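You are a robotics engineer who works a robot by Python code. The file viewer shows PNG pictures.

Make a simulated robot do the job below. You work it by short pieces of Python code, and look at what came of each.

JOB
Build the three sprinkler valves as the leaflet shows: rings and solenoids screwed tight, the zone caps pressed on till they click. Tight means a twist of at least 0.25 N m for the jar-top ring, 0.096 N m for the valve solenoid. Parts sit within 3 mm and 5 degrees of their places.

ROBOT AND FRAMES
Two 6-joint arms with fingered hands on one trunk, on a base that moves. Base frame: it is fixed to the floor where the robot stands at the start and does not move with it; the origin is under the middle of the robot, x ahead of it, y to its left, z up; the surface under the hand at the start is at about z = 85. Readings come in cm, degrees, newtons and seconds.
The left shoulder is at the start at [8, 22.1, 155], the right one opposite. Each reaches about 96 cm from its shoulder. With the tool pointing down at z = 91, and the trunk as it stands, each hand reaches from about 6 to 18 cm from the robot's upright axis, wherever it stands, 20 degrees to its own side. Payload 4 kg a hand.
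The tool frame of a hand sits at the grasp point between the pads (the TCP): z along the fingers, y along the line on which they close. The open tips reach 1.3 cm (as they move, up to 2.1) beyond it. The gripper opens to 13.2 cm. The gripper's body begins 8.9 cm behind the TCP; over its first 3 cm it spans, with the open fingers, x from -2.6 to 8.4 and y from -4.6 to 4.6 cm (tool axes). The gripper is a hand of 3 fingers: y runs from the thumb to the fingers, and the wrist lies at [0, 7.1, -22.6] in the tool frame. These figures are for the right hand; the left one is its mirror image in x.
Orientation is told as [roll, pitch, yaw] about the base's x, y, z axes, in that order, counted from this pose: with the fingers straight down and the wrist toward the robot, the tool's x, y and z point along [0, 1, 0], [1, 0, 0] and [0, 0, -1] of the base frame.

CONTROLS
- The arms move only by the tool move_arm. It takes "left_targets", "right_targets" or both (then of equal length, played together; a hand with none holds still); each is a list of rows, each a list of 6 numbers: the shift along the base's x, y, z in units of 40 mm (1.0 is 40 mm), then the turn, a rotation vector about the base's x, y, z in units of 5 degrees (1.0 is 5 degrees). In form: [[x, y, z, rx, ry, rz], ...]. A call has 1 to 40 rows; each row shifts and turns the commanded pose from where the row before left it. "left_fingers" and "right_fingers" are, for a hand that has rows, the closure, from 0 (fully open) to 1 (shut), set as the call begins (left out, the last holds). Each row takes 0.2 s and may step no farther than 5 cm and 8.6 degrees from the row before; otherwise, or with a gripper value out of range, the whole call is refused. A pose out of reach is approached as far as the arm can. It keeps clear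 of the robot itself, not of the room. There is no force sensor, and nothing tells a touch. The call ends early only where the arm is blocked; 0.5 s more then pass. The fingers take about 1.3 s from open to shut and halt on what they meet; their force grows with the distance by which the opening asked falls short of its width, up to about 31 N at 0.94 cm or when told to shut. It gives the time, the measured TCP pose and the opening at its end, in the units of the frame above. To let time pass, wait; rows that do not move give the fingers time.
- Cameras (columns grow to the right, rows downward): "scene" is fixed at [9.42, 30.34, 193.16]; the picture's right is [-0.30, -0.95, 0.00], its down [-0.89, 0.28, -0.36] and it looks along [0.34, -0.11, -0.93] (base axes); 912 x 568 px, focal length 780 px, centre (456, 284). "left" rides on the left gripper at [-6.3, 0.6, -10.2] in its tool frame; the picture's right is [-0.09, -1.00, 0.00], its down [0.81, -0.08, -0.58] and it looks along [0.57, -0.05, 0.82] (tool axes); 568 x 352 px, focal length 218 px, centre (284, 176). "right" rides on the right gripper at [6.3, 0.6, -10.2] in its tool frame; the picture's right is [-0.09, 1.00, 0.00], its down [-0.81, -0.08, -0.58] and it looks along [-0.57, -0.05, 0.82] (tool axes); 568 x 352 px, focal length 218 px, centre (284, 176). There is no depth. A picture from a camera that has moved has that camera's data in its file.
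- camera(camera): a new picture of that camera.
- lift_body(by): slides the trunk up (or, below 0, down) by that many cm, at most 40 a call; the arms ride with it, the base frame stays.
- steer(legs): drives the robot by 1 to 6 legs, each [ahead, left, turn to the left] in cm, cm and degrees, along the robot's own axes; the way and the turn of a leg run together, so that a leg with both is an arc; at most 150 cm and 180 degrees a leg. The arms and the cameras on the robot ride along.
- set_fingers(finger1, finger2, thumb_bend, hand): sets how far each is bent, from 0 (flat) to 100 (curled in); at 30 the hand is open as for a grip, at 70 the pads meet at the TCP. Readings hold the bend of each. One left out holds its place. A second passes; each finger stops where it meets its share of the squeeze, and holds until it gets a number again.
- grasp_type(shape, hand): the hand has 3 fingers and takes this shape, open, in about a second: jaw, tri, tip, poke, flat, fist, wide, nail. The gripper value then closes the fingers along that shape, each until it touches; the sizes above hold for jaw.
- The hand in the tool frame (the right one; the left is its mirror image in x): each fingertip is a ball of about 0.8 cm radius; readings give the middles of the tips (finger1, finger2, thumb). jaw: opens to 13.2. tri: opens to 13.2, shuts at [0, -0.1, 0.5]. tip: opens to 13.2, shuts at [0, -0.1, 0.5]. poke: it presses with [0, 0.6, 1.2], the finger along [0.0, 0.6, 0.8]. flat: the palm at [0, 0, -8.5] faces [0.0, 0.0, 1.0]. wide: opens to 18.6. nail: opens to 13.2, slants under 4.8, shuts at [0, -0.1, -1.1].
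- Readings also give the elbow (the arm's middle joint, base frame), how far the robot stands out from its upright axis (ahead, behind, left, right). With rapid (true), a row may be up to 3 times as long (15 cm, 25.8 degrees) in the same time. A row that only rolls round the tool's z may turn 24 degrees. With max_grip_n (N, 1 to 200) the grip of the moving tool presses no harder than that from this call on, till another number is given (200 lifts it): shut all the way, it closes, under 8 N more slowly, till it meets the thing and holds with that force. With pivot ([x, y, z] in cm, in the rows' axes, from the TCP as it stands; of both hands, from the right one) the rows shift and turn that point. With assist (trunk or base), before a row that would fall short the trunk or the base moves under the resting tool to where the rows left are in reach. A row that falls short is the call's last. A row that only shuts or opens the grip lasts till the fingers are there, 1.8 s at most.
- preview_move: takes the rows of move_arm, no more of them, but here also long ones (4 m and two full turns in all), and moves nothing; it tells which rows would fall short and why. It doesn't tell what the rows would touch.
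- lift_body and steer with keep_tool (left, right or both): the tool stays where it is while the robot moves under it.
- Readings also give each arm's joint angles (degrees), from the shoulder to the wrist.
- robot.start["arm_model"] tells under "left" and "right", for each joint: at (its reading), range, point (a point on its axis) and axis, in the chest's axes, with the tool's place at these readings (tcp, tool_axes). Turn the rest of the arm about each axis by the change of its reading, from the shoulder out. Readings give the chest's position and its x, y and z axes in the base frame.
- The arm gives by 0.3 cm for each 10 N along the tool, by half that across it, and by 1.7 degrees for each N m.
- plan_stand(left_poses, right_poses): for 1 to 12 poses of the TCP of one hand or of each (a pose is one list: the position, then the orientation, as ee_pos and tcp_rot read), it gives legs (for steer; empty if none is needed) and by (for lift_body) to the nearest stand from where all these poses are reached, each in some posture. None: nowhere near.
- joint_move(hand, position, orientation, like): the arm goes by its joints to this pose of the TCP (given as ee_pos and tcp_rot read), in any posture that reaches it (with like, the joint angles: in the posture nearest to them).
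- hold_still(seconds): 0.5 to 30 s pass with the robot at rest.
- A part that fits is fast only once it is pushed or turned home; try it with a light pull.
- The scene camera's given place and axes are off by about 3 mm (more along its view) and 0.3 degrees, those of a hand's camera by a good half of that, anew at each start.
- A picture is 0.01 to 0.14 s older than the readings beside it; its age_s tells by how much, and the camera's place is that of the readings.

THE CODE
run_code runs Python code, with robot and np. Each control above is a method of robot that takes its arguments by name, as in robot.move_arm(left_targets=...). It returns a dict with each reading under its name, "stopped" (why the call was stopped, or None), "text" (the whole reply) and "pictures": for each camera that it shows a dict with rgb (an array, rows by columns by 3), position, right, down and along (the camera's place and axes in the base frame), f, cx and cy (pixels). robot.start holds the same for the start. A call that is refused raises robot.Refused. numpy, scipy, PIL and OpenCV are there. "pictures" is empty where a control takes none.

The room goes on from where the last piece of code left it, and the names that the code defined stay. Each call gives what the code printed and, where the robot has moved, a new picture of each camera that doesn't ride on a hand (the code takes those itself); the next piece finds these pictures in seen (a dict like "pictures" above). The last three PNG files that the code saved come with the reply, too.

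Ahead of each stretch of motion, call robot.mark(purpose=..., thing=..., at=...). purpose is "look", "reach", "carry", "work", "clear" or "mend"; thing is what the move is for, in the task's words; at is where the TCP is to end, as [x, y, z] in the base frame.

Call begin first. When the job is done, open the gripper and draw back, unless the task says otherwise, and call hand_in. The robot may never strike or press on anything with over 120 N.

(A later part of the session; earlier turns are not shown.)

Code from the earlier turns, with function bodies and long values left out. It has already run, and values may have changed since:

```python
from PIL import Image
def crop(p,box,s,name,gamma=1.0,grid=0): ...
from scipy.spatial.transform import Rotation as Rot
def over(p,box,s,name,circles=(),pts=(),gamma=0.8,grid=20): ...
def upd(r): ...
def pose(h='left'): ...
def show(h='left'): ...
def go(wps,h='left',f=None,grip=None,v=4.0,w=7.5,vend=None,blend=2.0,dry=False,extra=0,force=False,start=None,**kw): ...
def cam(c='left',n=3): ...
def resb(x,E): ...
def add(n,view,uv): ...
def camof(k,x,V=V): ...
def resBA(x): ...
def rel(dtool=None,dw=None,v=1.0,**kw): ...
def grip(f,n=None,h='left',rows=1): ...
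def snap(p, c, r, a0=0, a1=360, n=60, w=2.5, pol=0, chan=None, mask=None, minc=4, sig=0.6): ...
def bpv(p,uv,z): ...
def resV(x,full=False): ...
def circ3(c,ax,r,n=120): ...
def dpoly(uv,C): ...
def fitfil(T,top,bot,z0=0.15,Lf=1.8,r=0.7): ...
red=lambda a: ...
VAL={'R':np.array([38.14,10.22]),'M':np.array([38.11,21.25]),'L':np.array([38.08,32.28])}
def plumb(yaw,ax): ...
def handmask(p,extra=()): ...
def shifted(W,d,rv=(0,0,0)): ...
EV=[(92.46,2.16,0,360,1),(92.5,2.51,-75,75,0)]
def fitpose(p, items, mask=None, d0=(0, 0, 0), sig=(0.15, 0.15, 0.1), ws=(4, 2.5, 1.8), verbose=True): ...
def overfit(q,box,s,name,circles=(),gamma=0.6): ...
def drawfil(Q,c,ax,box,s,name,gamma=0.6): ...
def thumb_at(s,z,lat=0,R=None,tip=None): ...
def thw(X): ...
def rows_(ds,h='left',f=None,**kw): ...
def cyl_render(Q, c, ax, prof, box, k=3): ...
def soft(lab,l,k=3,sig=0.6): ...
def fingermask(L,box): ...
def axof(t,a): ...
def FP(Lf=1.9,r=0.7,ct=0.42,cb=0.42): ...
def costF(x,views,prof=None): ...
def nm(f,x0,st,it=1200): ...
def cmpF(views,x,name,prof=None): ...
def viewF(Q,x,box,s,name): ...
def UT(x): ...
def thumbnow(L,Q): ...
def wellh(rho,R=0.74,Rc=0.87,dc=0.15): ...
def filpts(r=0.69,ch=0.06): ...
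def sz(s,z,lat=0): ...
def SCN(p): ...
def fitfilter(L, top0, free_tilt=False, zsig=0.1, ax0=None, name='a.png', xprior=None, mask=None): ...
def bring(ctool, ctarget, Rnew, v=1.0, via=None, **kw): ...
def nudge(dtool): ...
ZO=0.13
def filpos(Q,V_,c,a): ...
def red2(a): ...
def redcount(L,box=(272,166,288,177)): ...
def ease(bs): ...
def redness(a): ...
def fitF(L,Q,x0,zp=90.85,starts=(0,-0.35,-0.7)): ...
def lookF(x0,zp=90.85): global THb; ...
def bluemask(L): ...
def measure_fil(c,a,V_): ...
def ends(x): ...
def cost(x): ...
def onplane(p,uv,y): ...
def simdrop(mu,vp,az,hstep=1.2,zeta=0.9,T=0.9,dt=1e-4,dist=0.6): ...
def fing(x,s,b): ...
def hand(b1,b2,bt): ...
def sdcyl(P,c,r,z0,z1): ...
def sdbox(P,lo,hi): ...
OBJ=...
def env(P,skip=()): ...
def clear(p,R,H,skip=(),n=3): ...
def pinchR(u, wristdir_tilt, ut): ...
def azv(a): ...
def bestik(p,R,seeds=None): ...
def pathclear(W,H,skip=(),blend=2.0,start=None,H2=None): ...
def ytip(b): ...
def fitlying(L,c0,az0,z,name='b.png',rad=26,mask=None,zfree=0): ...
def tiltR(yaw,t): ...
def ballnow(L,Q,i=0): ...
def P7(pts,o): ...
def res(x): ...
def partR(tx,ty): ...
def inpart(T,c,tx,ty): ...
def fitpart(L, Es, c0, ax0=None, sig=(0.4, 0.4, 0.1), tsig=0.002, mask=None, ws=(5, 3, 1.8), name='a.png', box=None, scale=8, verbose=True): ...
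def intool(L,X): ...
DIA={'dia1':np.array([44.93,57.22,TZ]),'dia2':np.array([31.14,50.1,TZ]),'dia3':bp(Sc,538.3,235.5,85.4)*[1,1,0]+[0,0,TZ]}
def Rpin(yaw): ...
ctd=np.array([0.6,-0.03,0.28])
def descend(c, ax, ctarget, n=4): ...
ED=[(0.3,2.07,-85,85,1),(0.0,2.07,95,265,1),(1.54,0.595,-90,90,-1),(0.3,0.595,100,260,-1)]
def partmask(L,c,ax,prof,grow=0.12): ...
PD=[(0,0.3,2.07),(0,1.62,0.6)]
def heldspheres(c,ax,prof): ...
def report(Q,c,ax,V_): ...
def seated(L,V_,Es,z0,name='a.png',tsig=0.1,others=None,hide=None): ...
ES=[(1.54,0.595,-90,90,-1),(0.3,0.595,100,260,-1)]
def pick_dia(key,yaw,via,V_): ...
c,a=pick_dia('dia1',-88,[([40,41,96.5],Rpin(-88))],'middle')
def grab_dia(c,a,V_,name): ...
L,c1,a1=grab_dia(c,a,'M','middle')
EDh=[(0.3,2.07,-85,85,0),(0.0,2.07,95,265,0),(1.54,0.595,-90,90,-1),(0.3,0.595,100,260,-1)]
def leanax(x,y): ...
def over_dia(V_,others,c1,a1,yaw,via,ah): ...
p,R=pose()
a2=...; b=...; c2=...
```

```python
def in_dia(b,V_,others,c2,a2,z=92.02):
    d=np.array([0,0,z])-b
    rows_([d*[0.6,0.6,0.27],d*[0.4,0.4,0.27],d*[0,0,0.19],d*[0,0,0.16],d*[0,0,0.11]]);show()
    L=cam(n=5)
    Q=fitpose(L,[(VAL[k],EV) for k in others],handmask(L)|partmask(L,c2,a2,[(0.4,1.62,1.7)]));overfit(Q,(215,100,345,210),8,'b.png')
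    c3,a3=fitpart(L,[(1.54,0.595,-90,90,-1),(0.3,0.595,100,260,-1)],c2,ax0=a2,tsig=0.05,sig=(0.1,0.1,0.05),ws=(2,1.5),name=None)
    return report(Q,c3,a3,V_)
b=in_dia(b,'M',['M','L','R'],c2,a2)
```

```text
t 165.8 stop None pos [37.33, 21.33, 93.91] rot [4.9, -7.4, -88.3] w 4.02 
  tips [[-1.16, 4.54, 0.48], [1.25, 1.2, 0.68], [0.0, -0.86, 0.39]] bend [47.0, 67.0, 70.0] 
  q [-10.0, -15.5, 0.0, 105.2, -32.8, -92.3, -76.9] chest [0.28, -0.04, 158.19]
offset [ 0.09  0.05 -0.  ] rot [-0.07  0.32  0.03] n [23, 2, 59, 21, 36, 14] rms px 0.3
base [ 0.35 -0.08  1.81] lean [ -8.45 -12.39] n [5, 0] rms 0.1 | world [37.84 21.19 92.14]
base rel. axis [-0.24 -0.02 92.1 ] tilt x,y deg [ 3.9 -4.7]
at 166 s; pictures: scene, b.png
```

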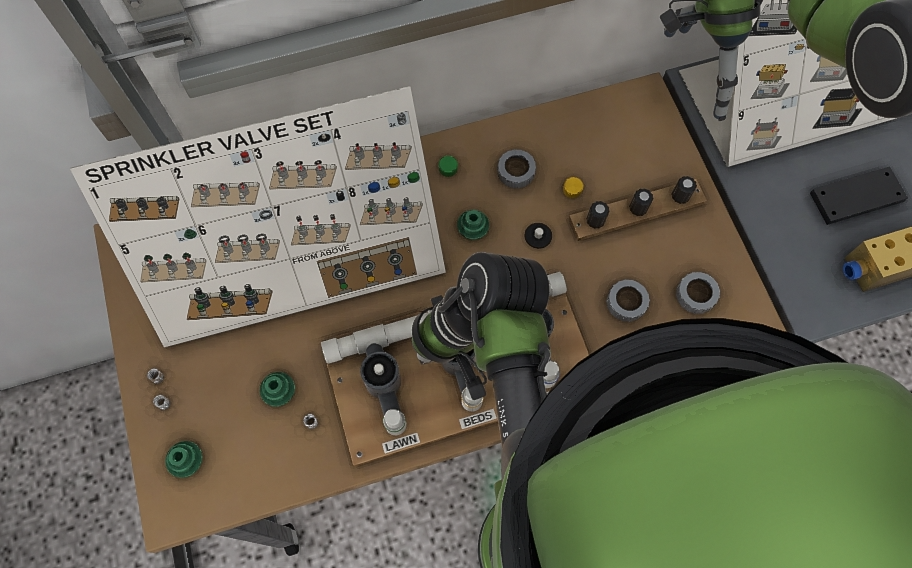

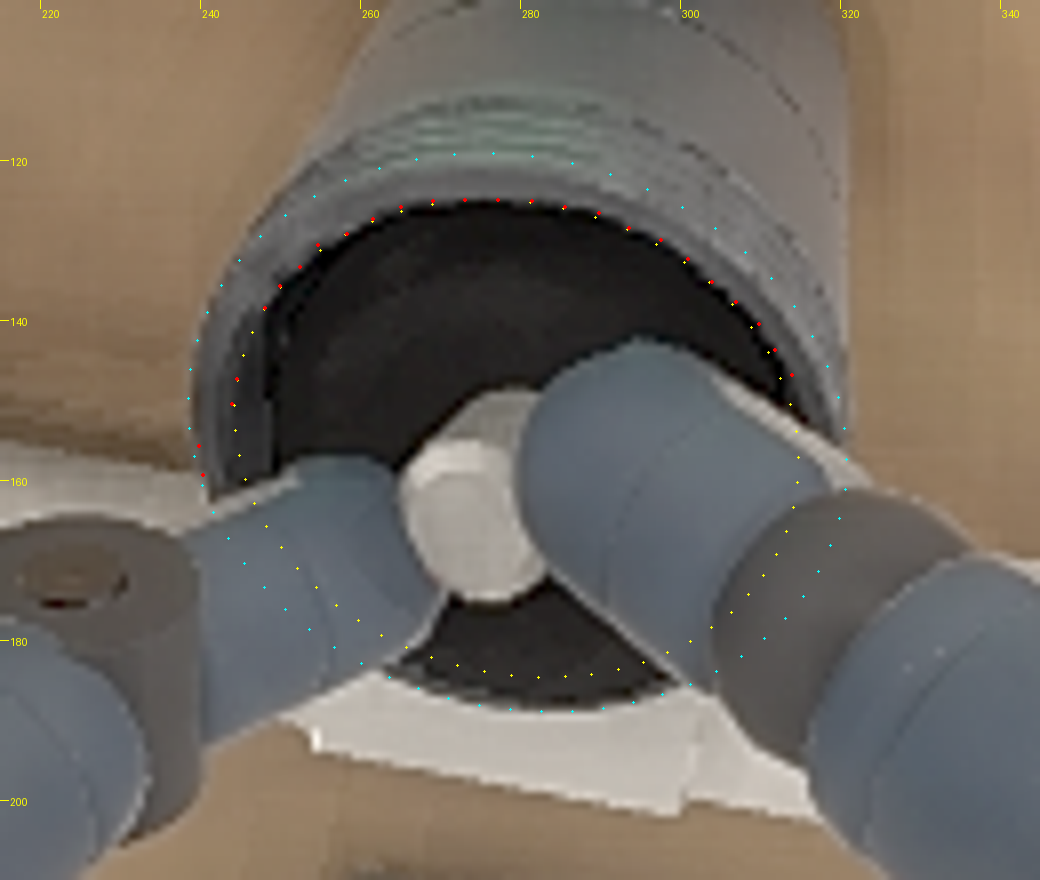

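```python
L=cam(n=6)
Q=fitpose(L,[(VAL['M'],[(92.46,2.16,90,270,1)]),(VAL['L'],EV),(VAL['R'],EV)],handmask(L))
a0=leanax(5,-16);c0=np.array([0.5,0.2,0.25])+1.6*a0
c3,a3=fitpart(L,[(0.3,2.07,-40,40,1),(1.54,0.595,-90,90,-1),(0.3,0.595,130,230,-1),(1.54,0.595,120,200,-1)],c0,ax0=a0,tsig=0.3,sig=(0.3,0.3,0.08),ws=(4,2.5,1.5),box=(230,110,330,200),scale=11,mask=bluemask(L)&handmask(L))
b=report(Q,c3,a3,'M')
crop(L,(230,110,330,200),11,'b.png',0.42,10);
```

```text
offset [ 0.09  0.05 -0.  ] rot [-0.08  0.33  0.02] n [22, 59, 21, 36, 14] rms px 0.3
base [ 0.73 -0.09  1.77] lean [ 11.04 -11.4 ] n [5, 5, 3, 1] rms 0.15 | world [38.21 21.22 92.21]
base rel. axis [ 0.13  0.01 92.16] tilt x,y deg [-15.   -4.5]
at 166 s; pictures: a.png, b.png
```

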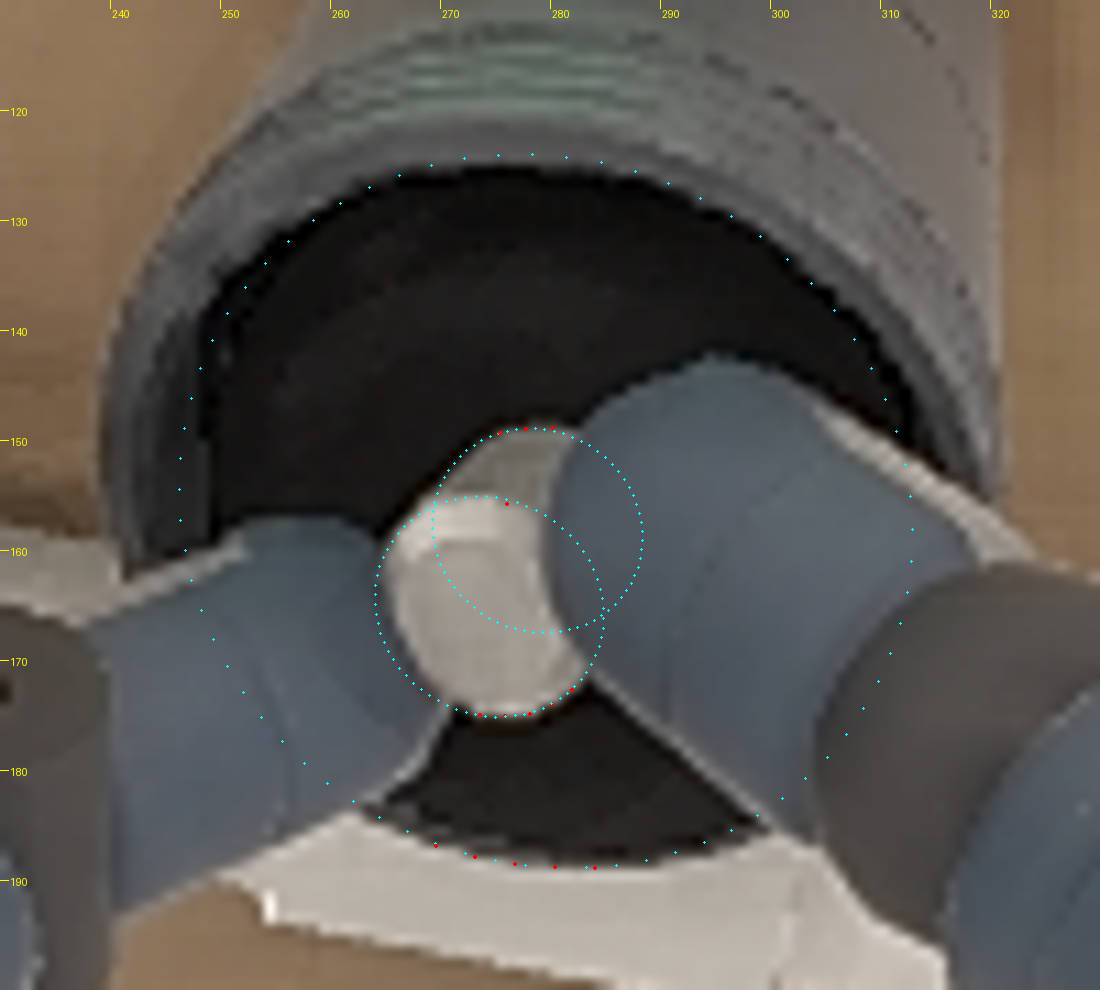

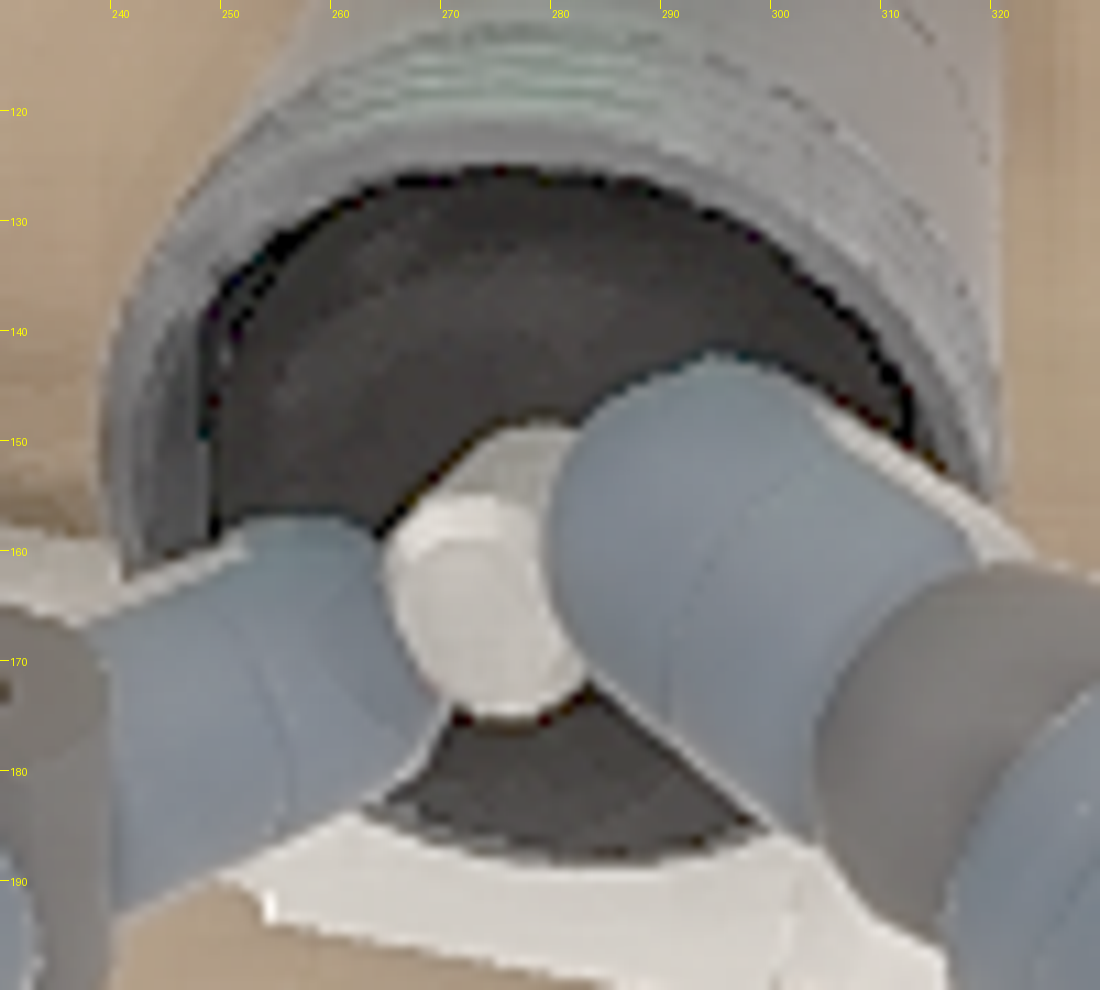

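```python
robot.mark(purpose='mend',thing='diaphragm (middle valve)',at=[37.2,21.3,93.9])
rows_([(-0.22,0,0.03),(-0.2,0,0.02)]);show()
L=cam(n=6)
Q=fitpose(L,[(VAL['M'],[(92.46,2.16,90,270,1)]),(VAL['L'],EV),(VAL['R'],EV)],handmask(L))
c4,a4=fitpart(L,[(0.3,2.07,-40,40,1),(1.54,0.595,-90,90,-1),(0.3,0.595,130,230,-1),(1.54,0.595,120,200,-1)],c3,ax0=a3,tsig=0.3,sig=(0.3,0.3,0.08),ws=(2.5,1.5),box=(230,110,330,200),scale=11,mask=bluemask(L)&handmask(L))
b=report(Q,c4,a4,'M')
```

```text
t 166.6 stop None pos [37.35, 21.22, 94.18] rot [5.0, -7.3, -88.3] w 4.2 
  tips [[-1.16, 4.54, 0.48], [1.24, 1.1, 0.72], [0.01, -0.98, 0.47]] bend [47.0, 67.0, 70.0] 
  q [-10.1, -15.8, 0.0, 105.7, -32.8, -92.4, -76.8] chest [0.24, -0.06, 158.24]
offset [ 0.02  0.11 -0.13] rot [-0.13  0.38  0.  ] n [19, 58, 23, 36, 15] rms px 0.28
base [ 0.69 -0.21  1.8 ] lean [10.75 -9.93] n [6, 6, 3, 2] rms 0.21 | world [38.2  21.23 92.44]
base rel. axis [ 0.03  0.06 92.26] tilt x,y deg [-14.9  -3.1]
at 167 s; pictures: scene, a.png
```

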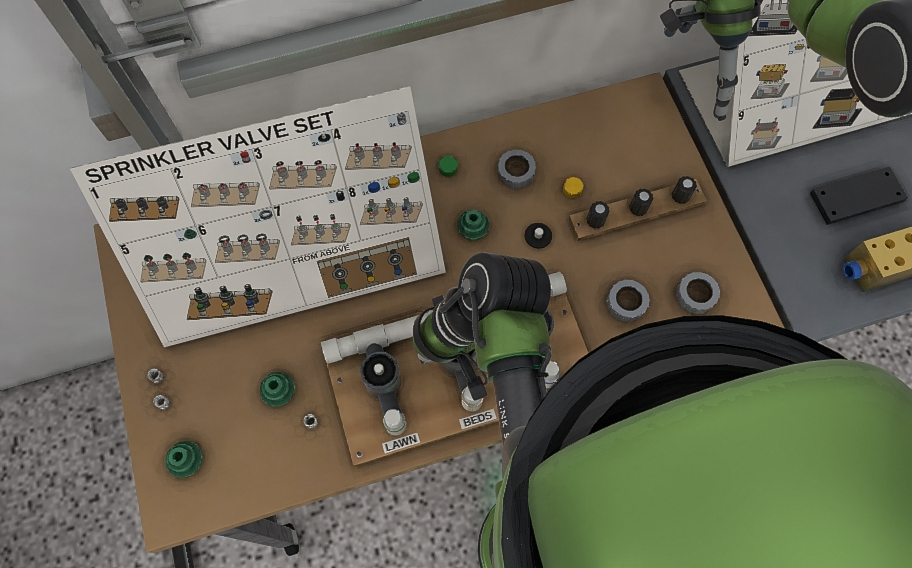

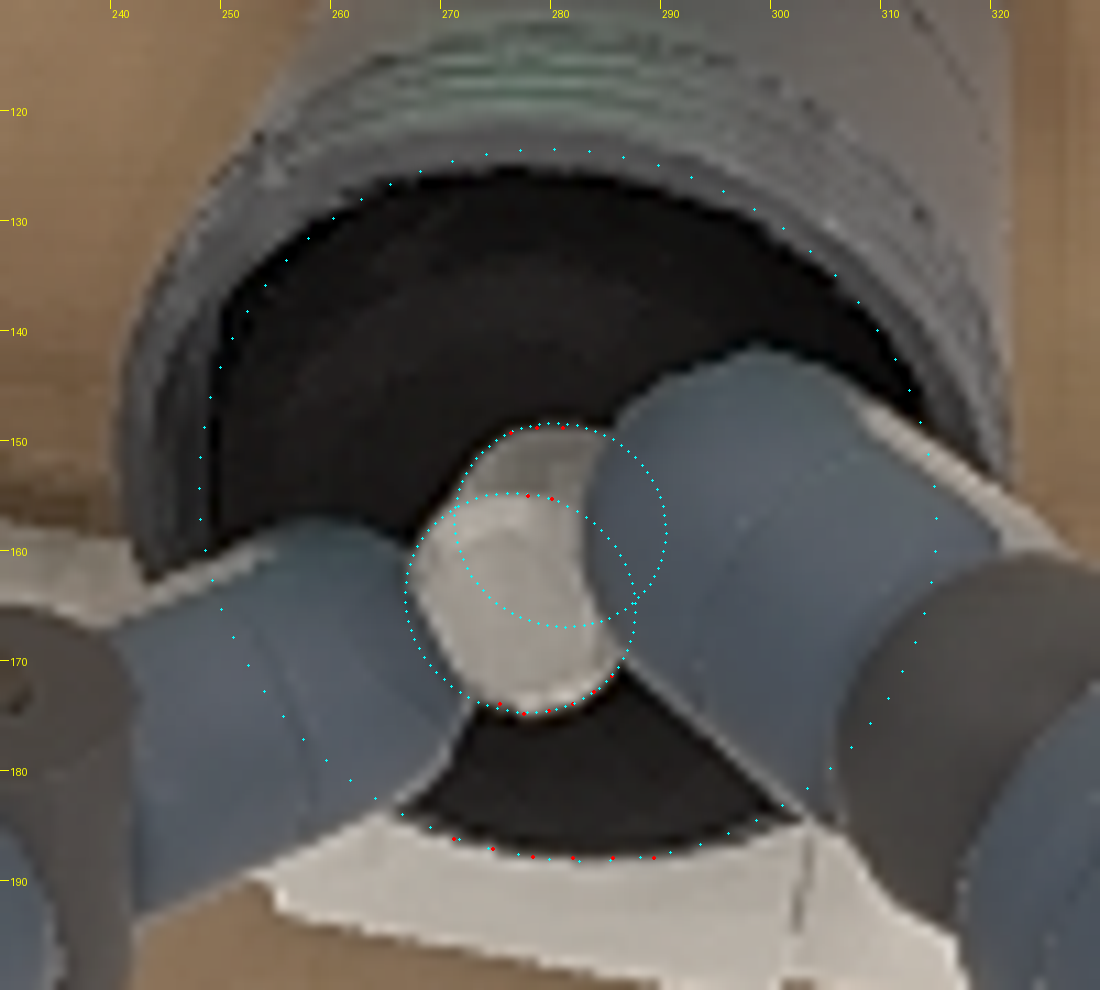

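```python
cmd=np.array([37.29,21.35,93.92])
Rn=Rot.from_rotvec([0,np.radians(13.5),0]).as_matrix()@Q['R']
tn=np.r_[VAL['M'],92.15]+[-0.02,0,0]-Rn@c4;d=tn-cmd;print(tn,d)
print(clear(tn+[0,0,ZO],Rn,hand(47,67,69),skip=('vM',)))
rows_([np.r_[d*f,0,13.5*f,0] for f in(0.15,0.25,0.25,0.2,0.15)]);show()
L=cam(n=6)
Q=fitpose(L,[(VAL['M'],[(92.46,2.16,90,270,1),(92.5,2.51,-60,60,0)]),(VAL['L'],EV),(VAL['R'],EV)],handmask(L))
c5,a5=fitpart(L,[(1.54,0.595,-90,90,-1),(0.3,0.595,130,230,-1),(1.54,0.595,120,200,-1)],c4,ax0=a4,tsig=0.3,sig=(0.3,0.3,0.03),ws=(2.5,1.5),box=(230,110,330,200),scale=11,mask=bluemask(L)&handmask(L))
b=report(Q,c5,a5,'M')
```

```text
[37.69 21.24 94.04] [ 0.4  -0.11  0.12]
[(3.37, 'vR', 14), (4.39, 'spM', 43), (5.05, 'vL', 36)]
t 168.2 stop None pos [37.55, 21.35, 94.07] rot [-8.7, -7.0, -86.7] w 4.2 
  tips [[-1.16, 4.54, 0.48], [1.12, 1.09, 0.57], [-0.03, -1.02, 0.53]] bend [47.0, 68.0, 70.0] 
  q [-8.4, -7.2, 0.0, 97.9, -31.6, -103.3, -85.8] chest [0.34, -0.15, 158.29]
offset [ 0.09 -0.02 -0.02] rot [-0.21  0.41  0.12] n [20, 8, 58, 24, 34, 16] rms px 0.41
base [ 0.8  -0.18  1.79] lean [17.72 -9.25] n [5, 0, 2] rms 0.23 | world [38.07 21.33 92.17]
base rel. axis [-0.03  0.02 92.11] tilt x,y deg [-8.3 -2.2]
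at 168 s; pictures: scene, a.png
```

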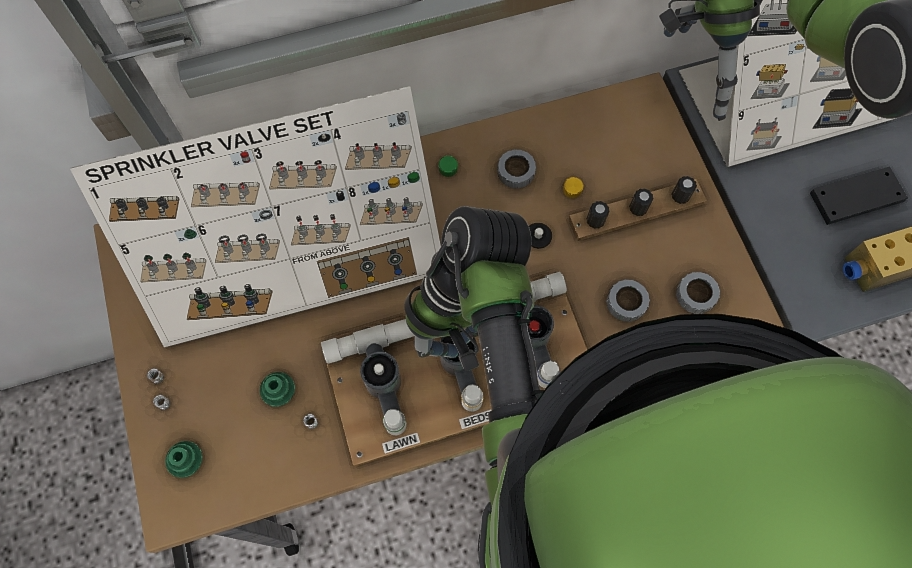

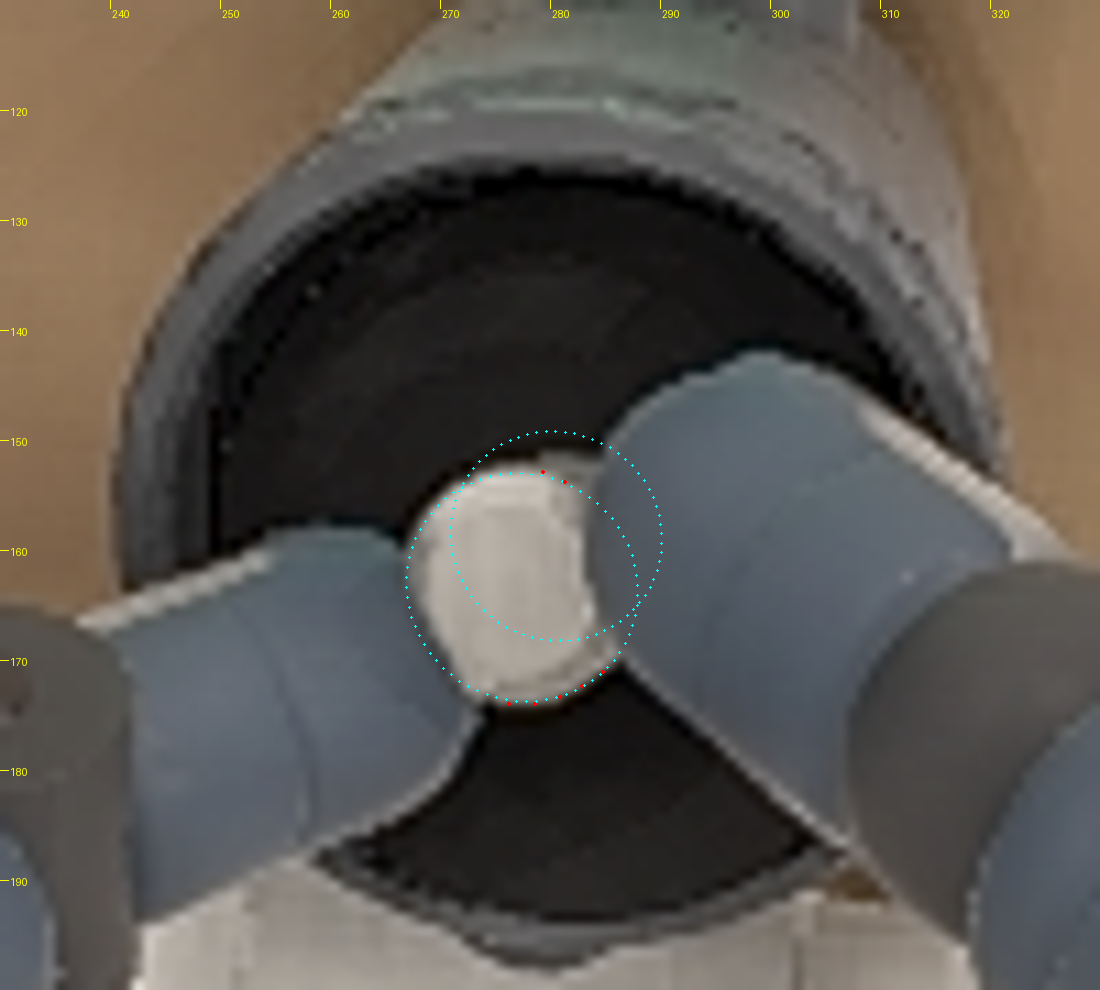

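```python
a0=leanax(24,-9);c0=(c5-1.54*a5)+1.54*a0
c6,a6=fitpart(L,[(0.3,2.07,-35,35,1),(1.54,0.595,-90,90,-1),(0.3,0.595,150,200,-1),(1.54,0.595,150,260,-1)],c0,ax0=a0,tsig=0.3,sig=(0.3,0.3,0.08),ws=(2.5,1.5),box=(230,110,330,205),scale=11,mask=bluemask(L)&handmask(L))
b=report(Q,c6,a6,'M')
Rq=Q['R']@partR(a6[0]/a6[2],a6[1]/a6[2])
for t in range(0,360,45):
    P_=b+Rq@(azv(t)*2.07);print(t,P_.round(2),np.hypot(*P_[:2]).round(2))
over(Q,(230,110,330,205),11,'b.png',circles=[(np.r_[VAL['M'],92.46],2.16),(np.r_[VAL['M'],92.5],2.51)],gamma=0.42);
S=cam('scene',5);crop(S,(425,320,495,385),14,'s.png',0.55,10);
```

```text
base [ 0.96 -0.16  1.73] lean [24.27 -9.43] n [1, 7, 0, 4] rms 0.1 | world [38.24 21.32 92.21]
base rel. axis [ 0.13  0.02 92.15] tilt x,y deg [-14.7  -2.6]
0 [ 2.13  0.06 92.68] 2.13
45 [ 1.49  1.51 92.58] 2.13
90 [ 0.06  2.08 92.23] 2.08
135 [-1.33  1.44 91.83] 1.96
180 [-1.87 -0.03 91.62] 1.87
225 [-1.23 -1.48 91.72] 1.93
270 [ 0.2  -2.05 92.08] 2.06
315 [ 1.59 -1.41 92.47] 2.13
at 168 s; pictures: a.png, b.png, s.png
```

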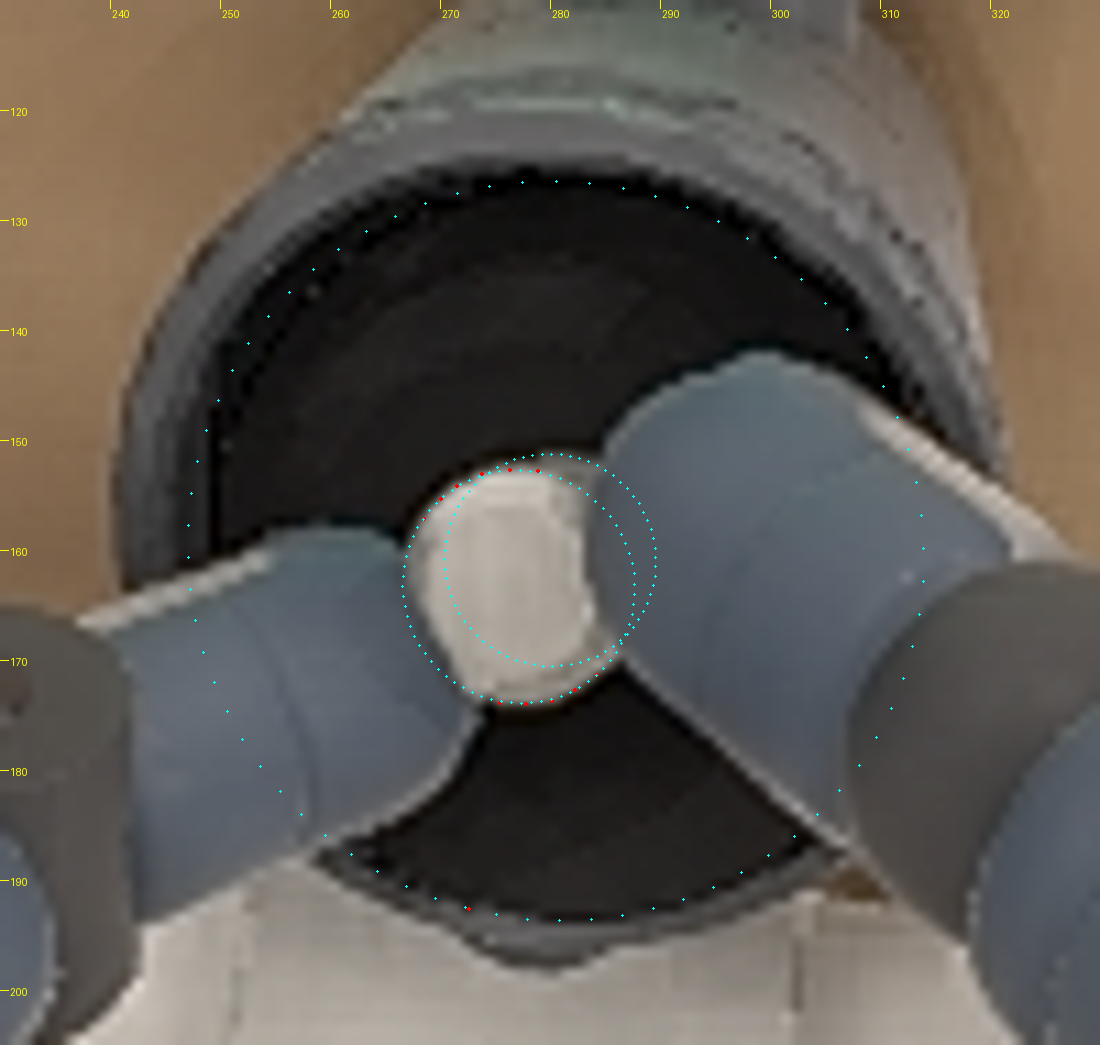

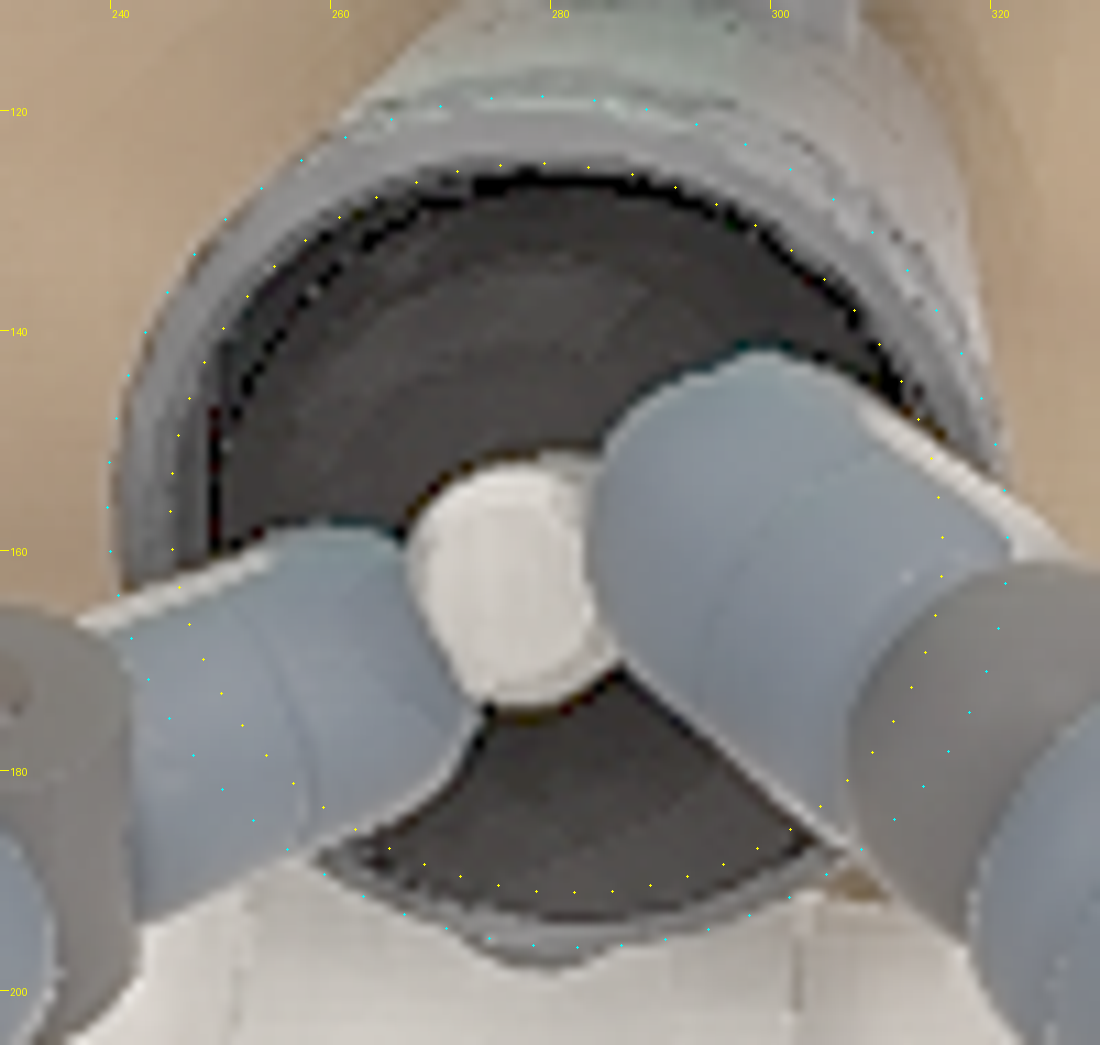

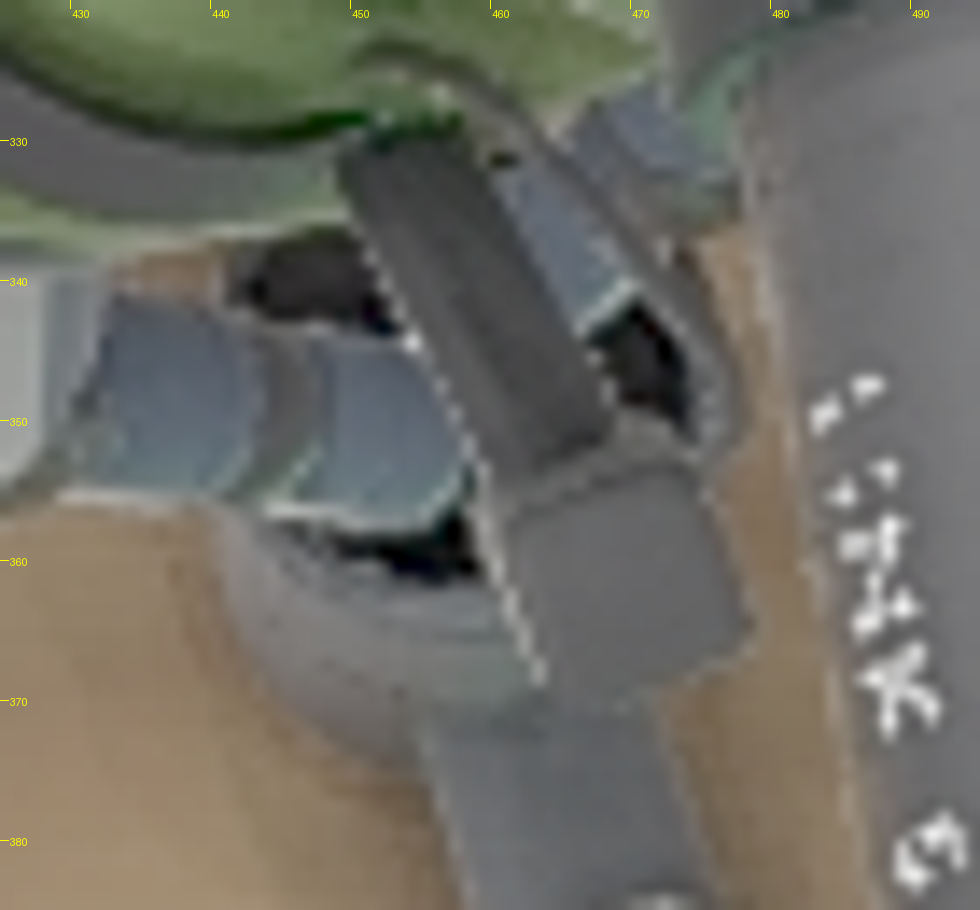

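```python
rows_([(-0.03,0.02,0.2),(-0.14,0.02,0.06),(-0.12,0,0)]);show()
L=cam(n=6)
Q=fitpose(L,[(VAL['M'],[(92.46,2.16,90,270,1),(92.5,2.51,-60,60,0)]),(VAL['L'],EV),(VAL['R'],EV)],handmask(L))
c7,a7=fitpart(L,[(0.3,2.07,-35,35,1),(1.54,0.595,-90,90,-1),(0.3,0.595,150,200,-1),(1.54,0.595,150,260,-1)],c6,ax0=a6,tsig=0.3,sig=(0.3,0.3,0.04),ws=(2.5,1.5),box=(230,110,330,205),scale=11,mask=bluemask(L)&handmask(L))
b=report(Q,c7,a7,'M')
```

```text
t 169.5 stop None pos [37.5, 21.32, 94.34] rot [-8.6, -7.1, -86.7] w 4.19 
  tips [[-1.16, 4.54, 0.48], [1.12, 1.09, 0.57], [-0.03, -1.03, 0.39]] bend [47.0, 68.0, 69.0] 
  q [-8.3, -7.7, 0.0, 98.6, -31.6, -103.4, -86.0] chest [0.44, -0.07, 158.2]
offset [ 0.04  0.07 -0.19] rot [-0.16  0.43  0.1 ] n [18, 8, 54, 24, 32, 15] rms px 0.41
base [ 1.   -0.13  1.72] lean [24.7  -9.19] n [0, 7, 0, 4] rms 0.29 | world [38.24 21.26 92.48]
base rel. axis [ 0.07  0.06 92.26] tilt x,y deg [-15.2  -2.3]
at 169 s; pictures: scene, a.png
```

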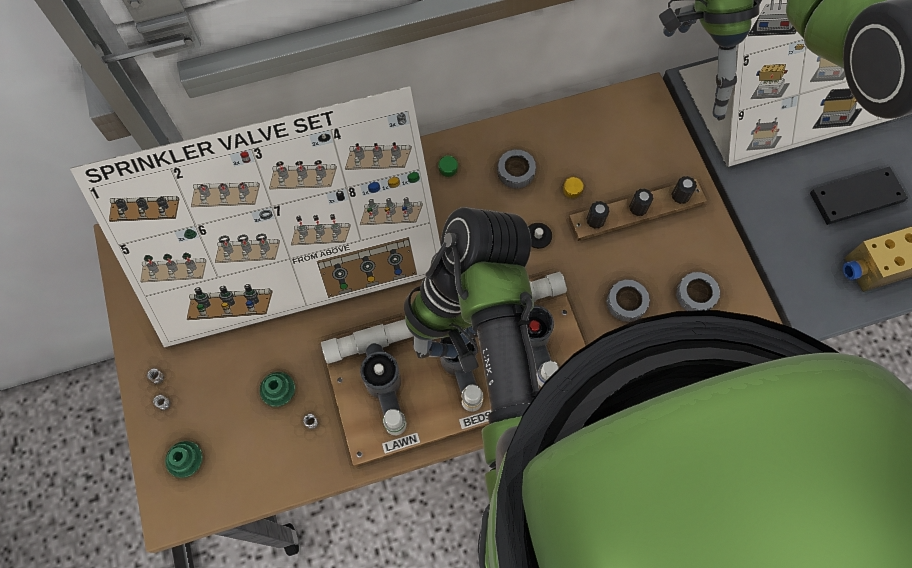

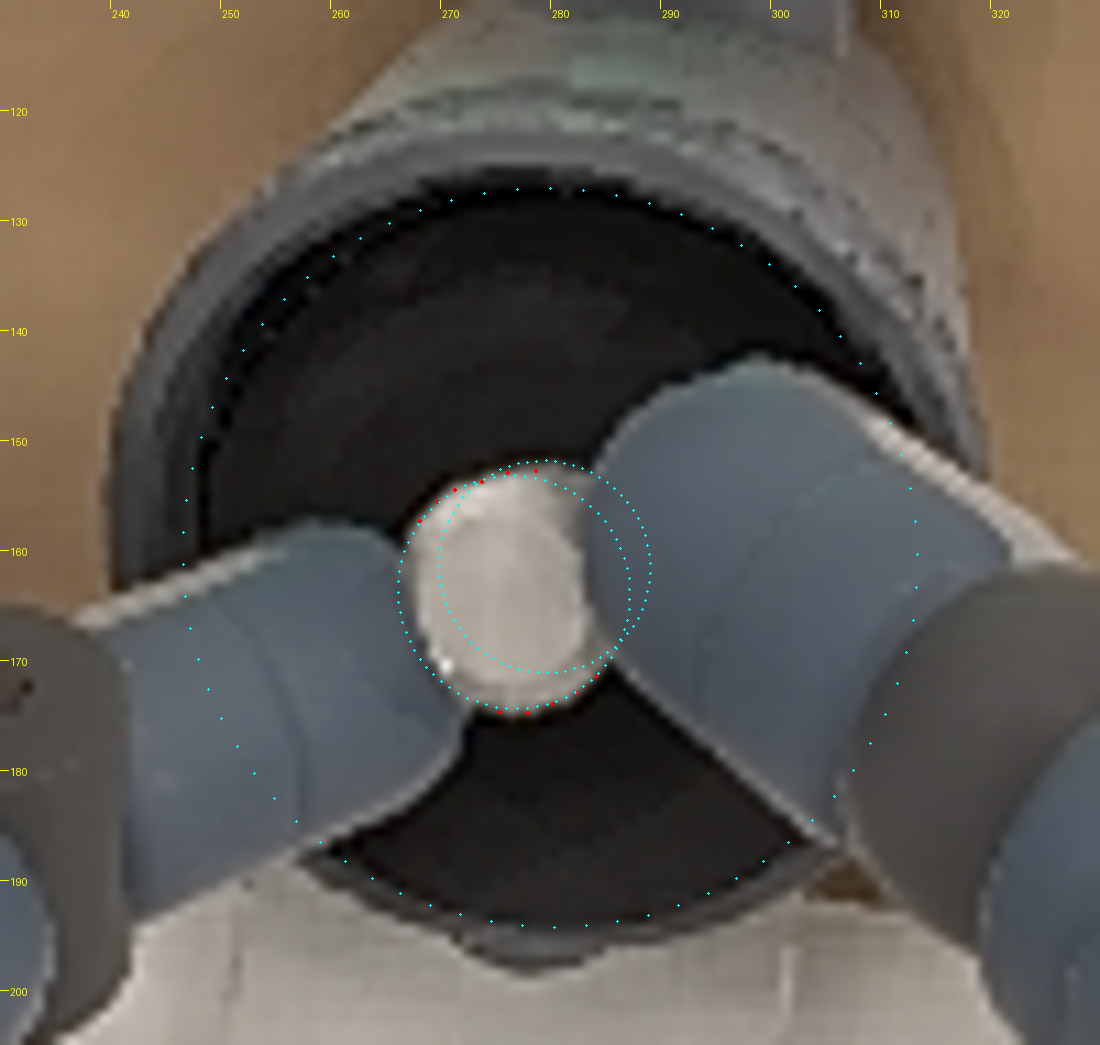

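```python
rows_([(-0.2,-0.05,0)]);show()
L=cam(n=6)
Q=fitpose(L,[(VAL['M'],[(92.46,2.16,90,270,1),(92.5,2.51,-60,60,0)]),(VAL['L'],EV),(VAL['R'],EV)],handmask(L))
c8,a8=fitpart(L,[(0.3,2.07,-35,35,1),(1.54,0.595,-90,90,-1),(0.3,0.595,150,200,-1),(1.54,0.595,150,260,-1)],c7,ax0=a7,tsig=0.3,sig=(0.3,0.3,0.04),ws=(2.5,1.5),box=(230,110,330,205),scale=11,mask=bluemask(L)&handmask(L))
b=report(Q,c8,a8,'M')
```

```text
t 170.3 stop None pos [37.25, 21.19, 94.32] rot [-8.5, -7.0, -86.8] w 4.32 
  tips [[-1.16, 4.54, 0.48], [1.12, 1.09, 0.57], [0.02, -1.2, 0.49]] bend [47.0, 68.0, 69.0] 
  q [-8.5, -8.0, 0.0, 99.0, -31.6, -103.5, -85.8] chest [0.46, -0.13, 158.31]
offset [ 0.06  0.1  -0.09] rot [-0.26  0.28  0.16] n [20, 10, 52, 24, 30, 15] rms px 0.35
base [ 1.03 -0.17  1.72] lean [24.46 -6.74] n [0, 6, 0, 6] rms 0.15 | world [38.01 21.18 92.46]
base rel. axis [-0.09 -0.02 92.35] tilt x,y deg [-15.4  -0.1]
at 170 s; pictures: scene, a.png
```

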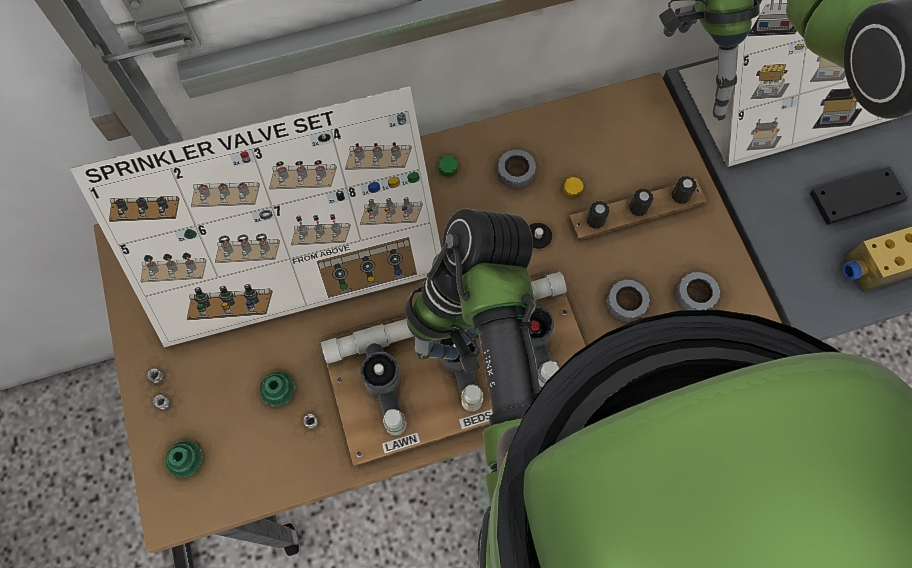

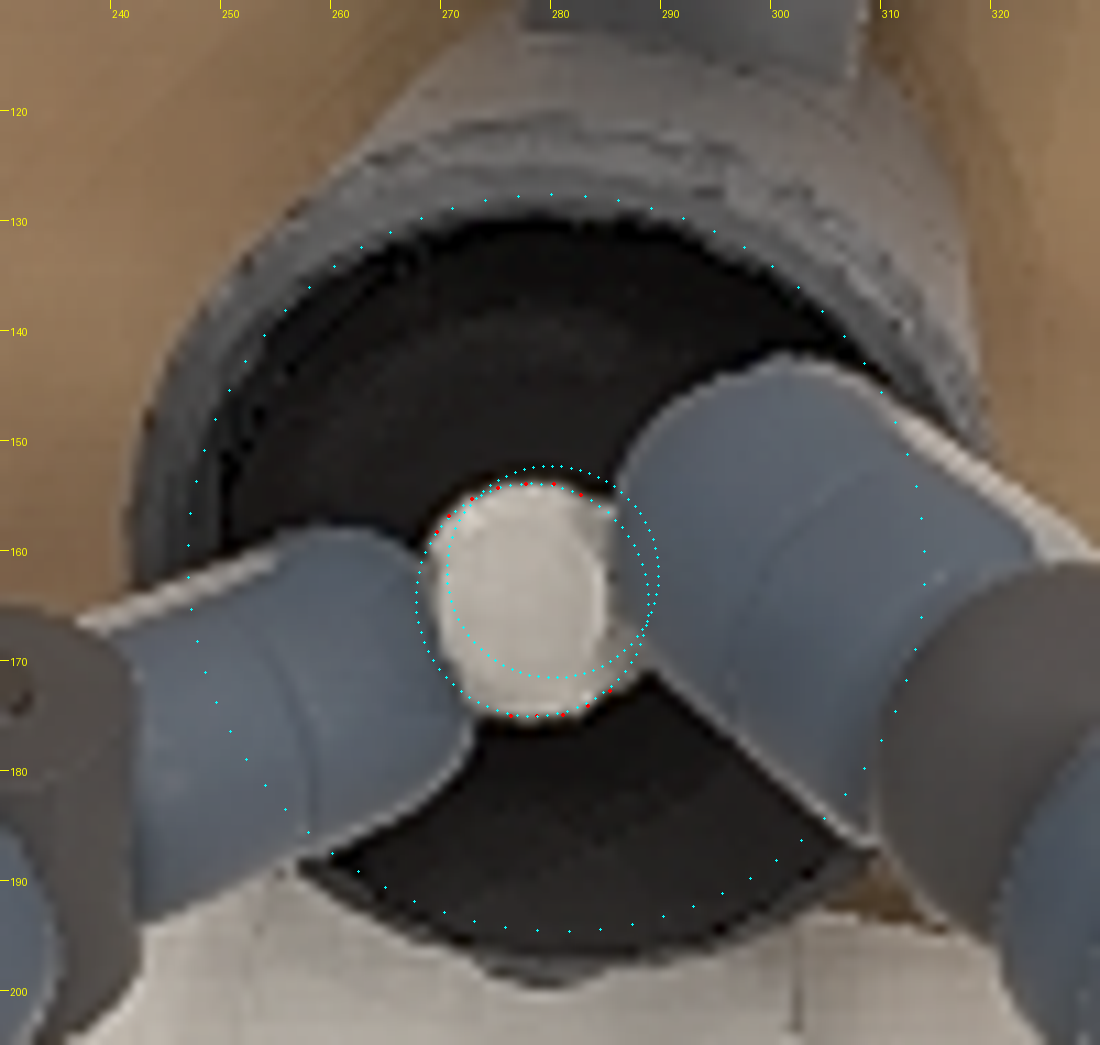

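```python
upd(robot.set_fingers(finger2=65.5,thumb_bend=67.5,hand='left'));show()
L=cam(n=4);crop(L,(230,110,330,205),8,'b.png',0.45,10)
robot.mark(purpose='clear',thing='diaphragm (middle valve)',at=[37.5,21.3,96.3])
rows_([(0.05,0.03,0.35),(0.15,0.03,0.9),(0.2,0,0.9)]);show()
L=cam(n=5)
Q,c,a=seated(L,'M',ES,91.55,tsig=0.1,others=['M','L','R'])
over(Q,(225,95,345,205),9,'c.png',circles=[(np.r_[VAL['M'],91.85],2.07),(np.r_[VAL['M'],91.85],0.595),(np.r_[VAL['M'],93.09],0.595)],gamma=0.5);
```

```text
t 171.8 stop None pos [37.14, 21.36, 94.15] rot [-8.8, -7.0, -86.7] w 4.48 
  tips [[-1.16, 4.54, 0.48], [1.29, 1.6, 0.61], [0.04, -1.33, 0.36]] bend [47.0, 65.0, 67.0] 
  q [-8.5, -8.0, 0.0, 98.8, -31.7, -103.5, -85.9] chest [0.53, -0.03, 158.17]
t 172.9 stop None pos [37.46, 21.36, 96.4] rot [-8.7, -7.0, -86.7] w 5.05 
  tips [[-1.16, 4.54, 0.48], [1.23, 1.57, 0.45], [-0.05, -1.94, 0.56]] bend [47.0, 65.0, 66.0] 
  q [-8.2, -7.8, 0.0, 102.3, -32.2, -106.5, -88.0] chest [0.52, -0.01, 158.18]
base rel. axis [ 0.16  0.09 92.1 ] tilt x,y deg [-15.4  -4.9]
at 173 s; pictures: scene, b.png, a.png, c.png
```

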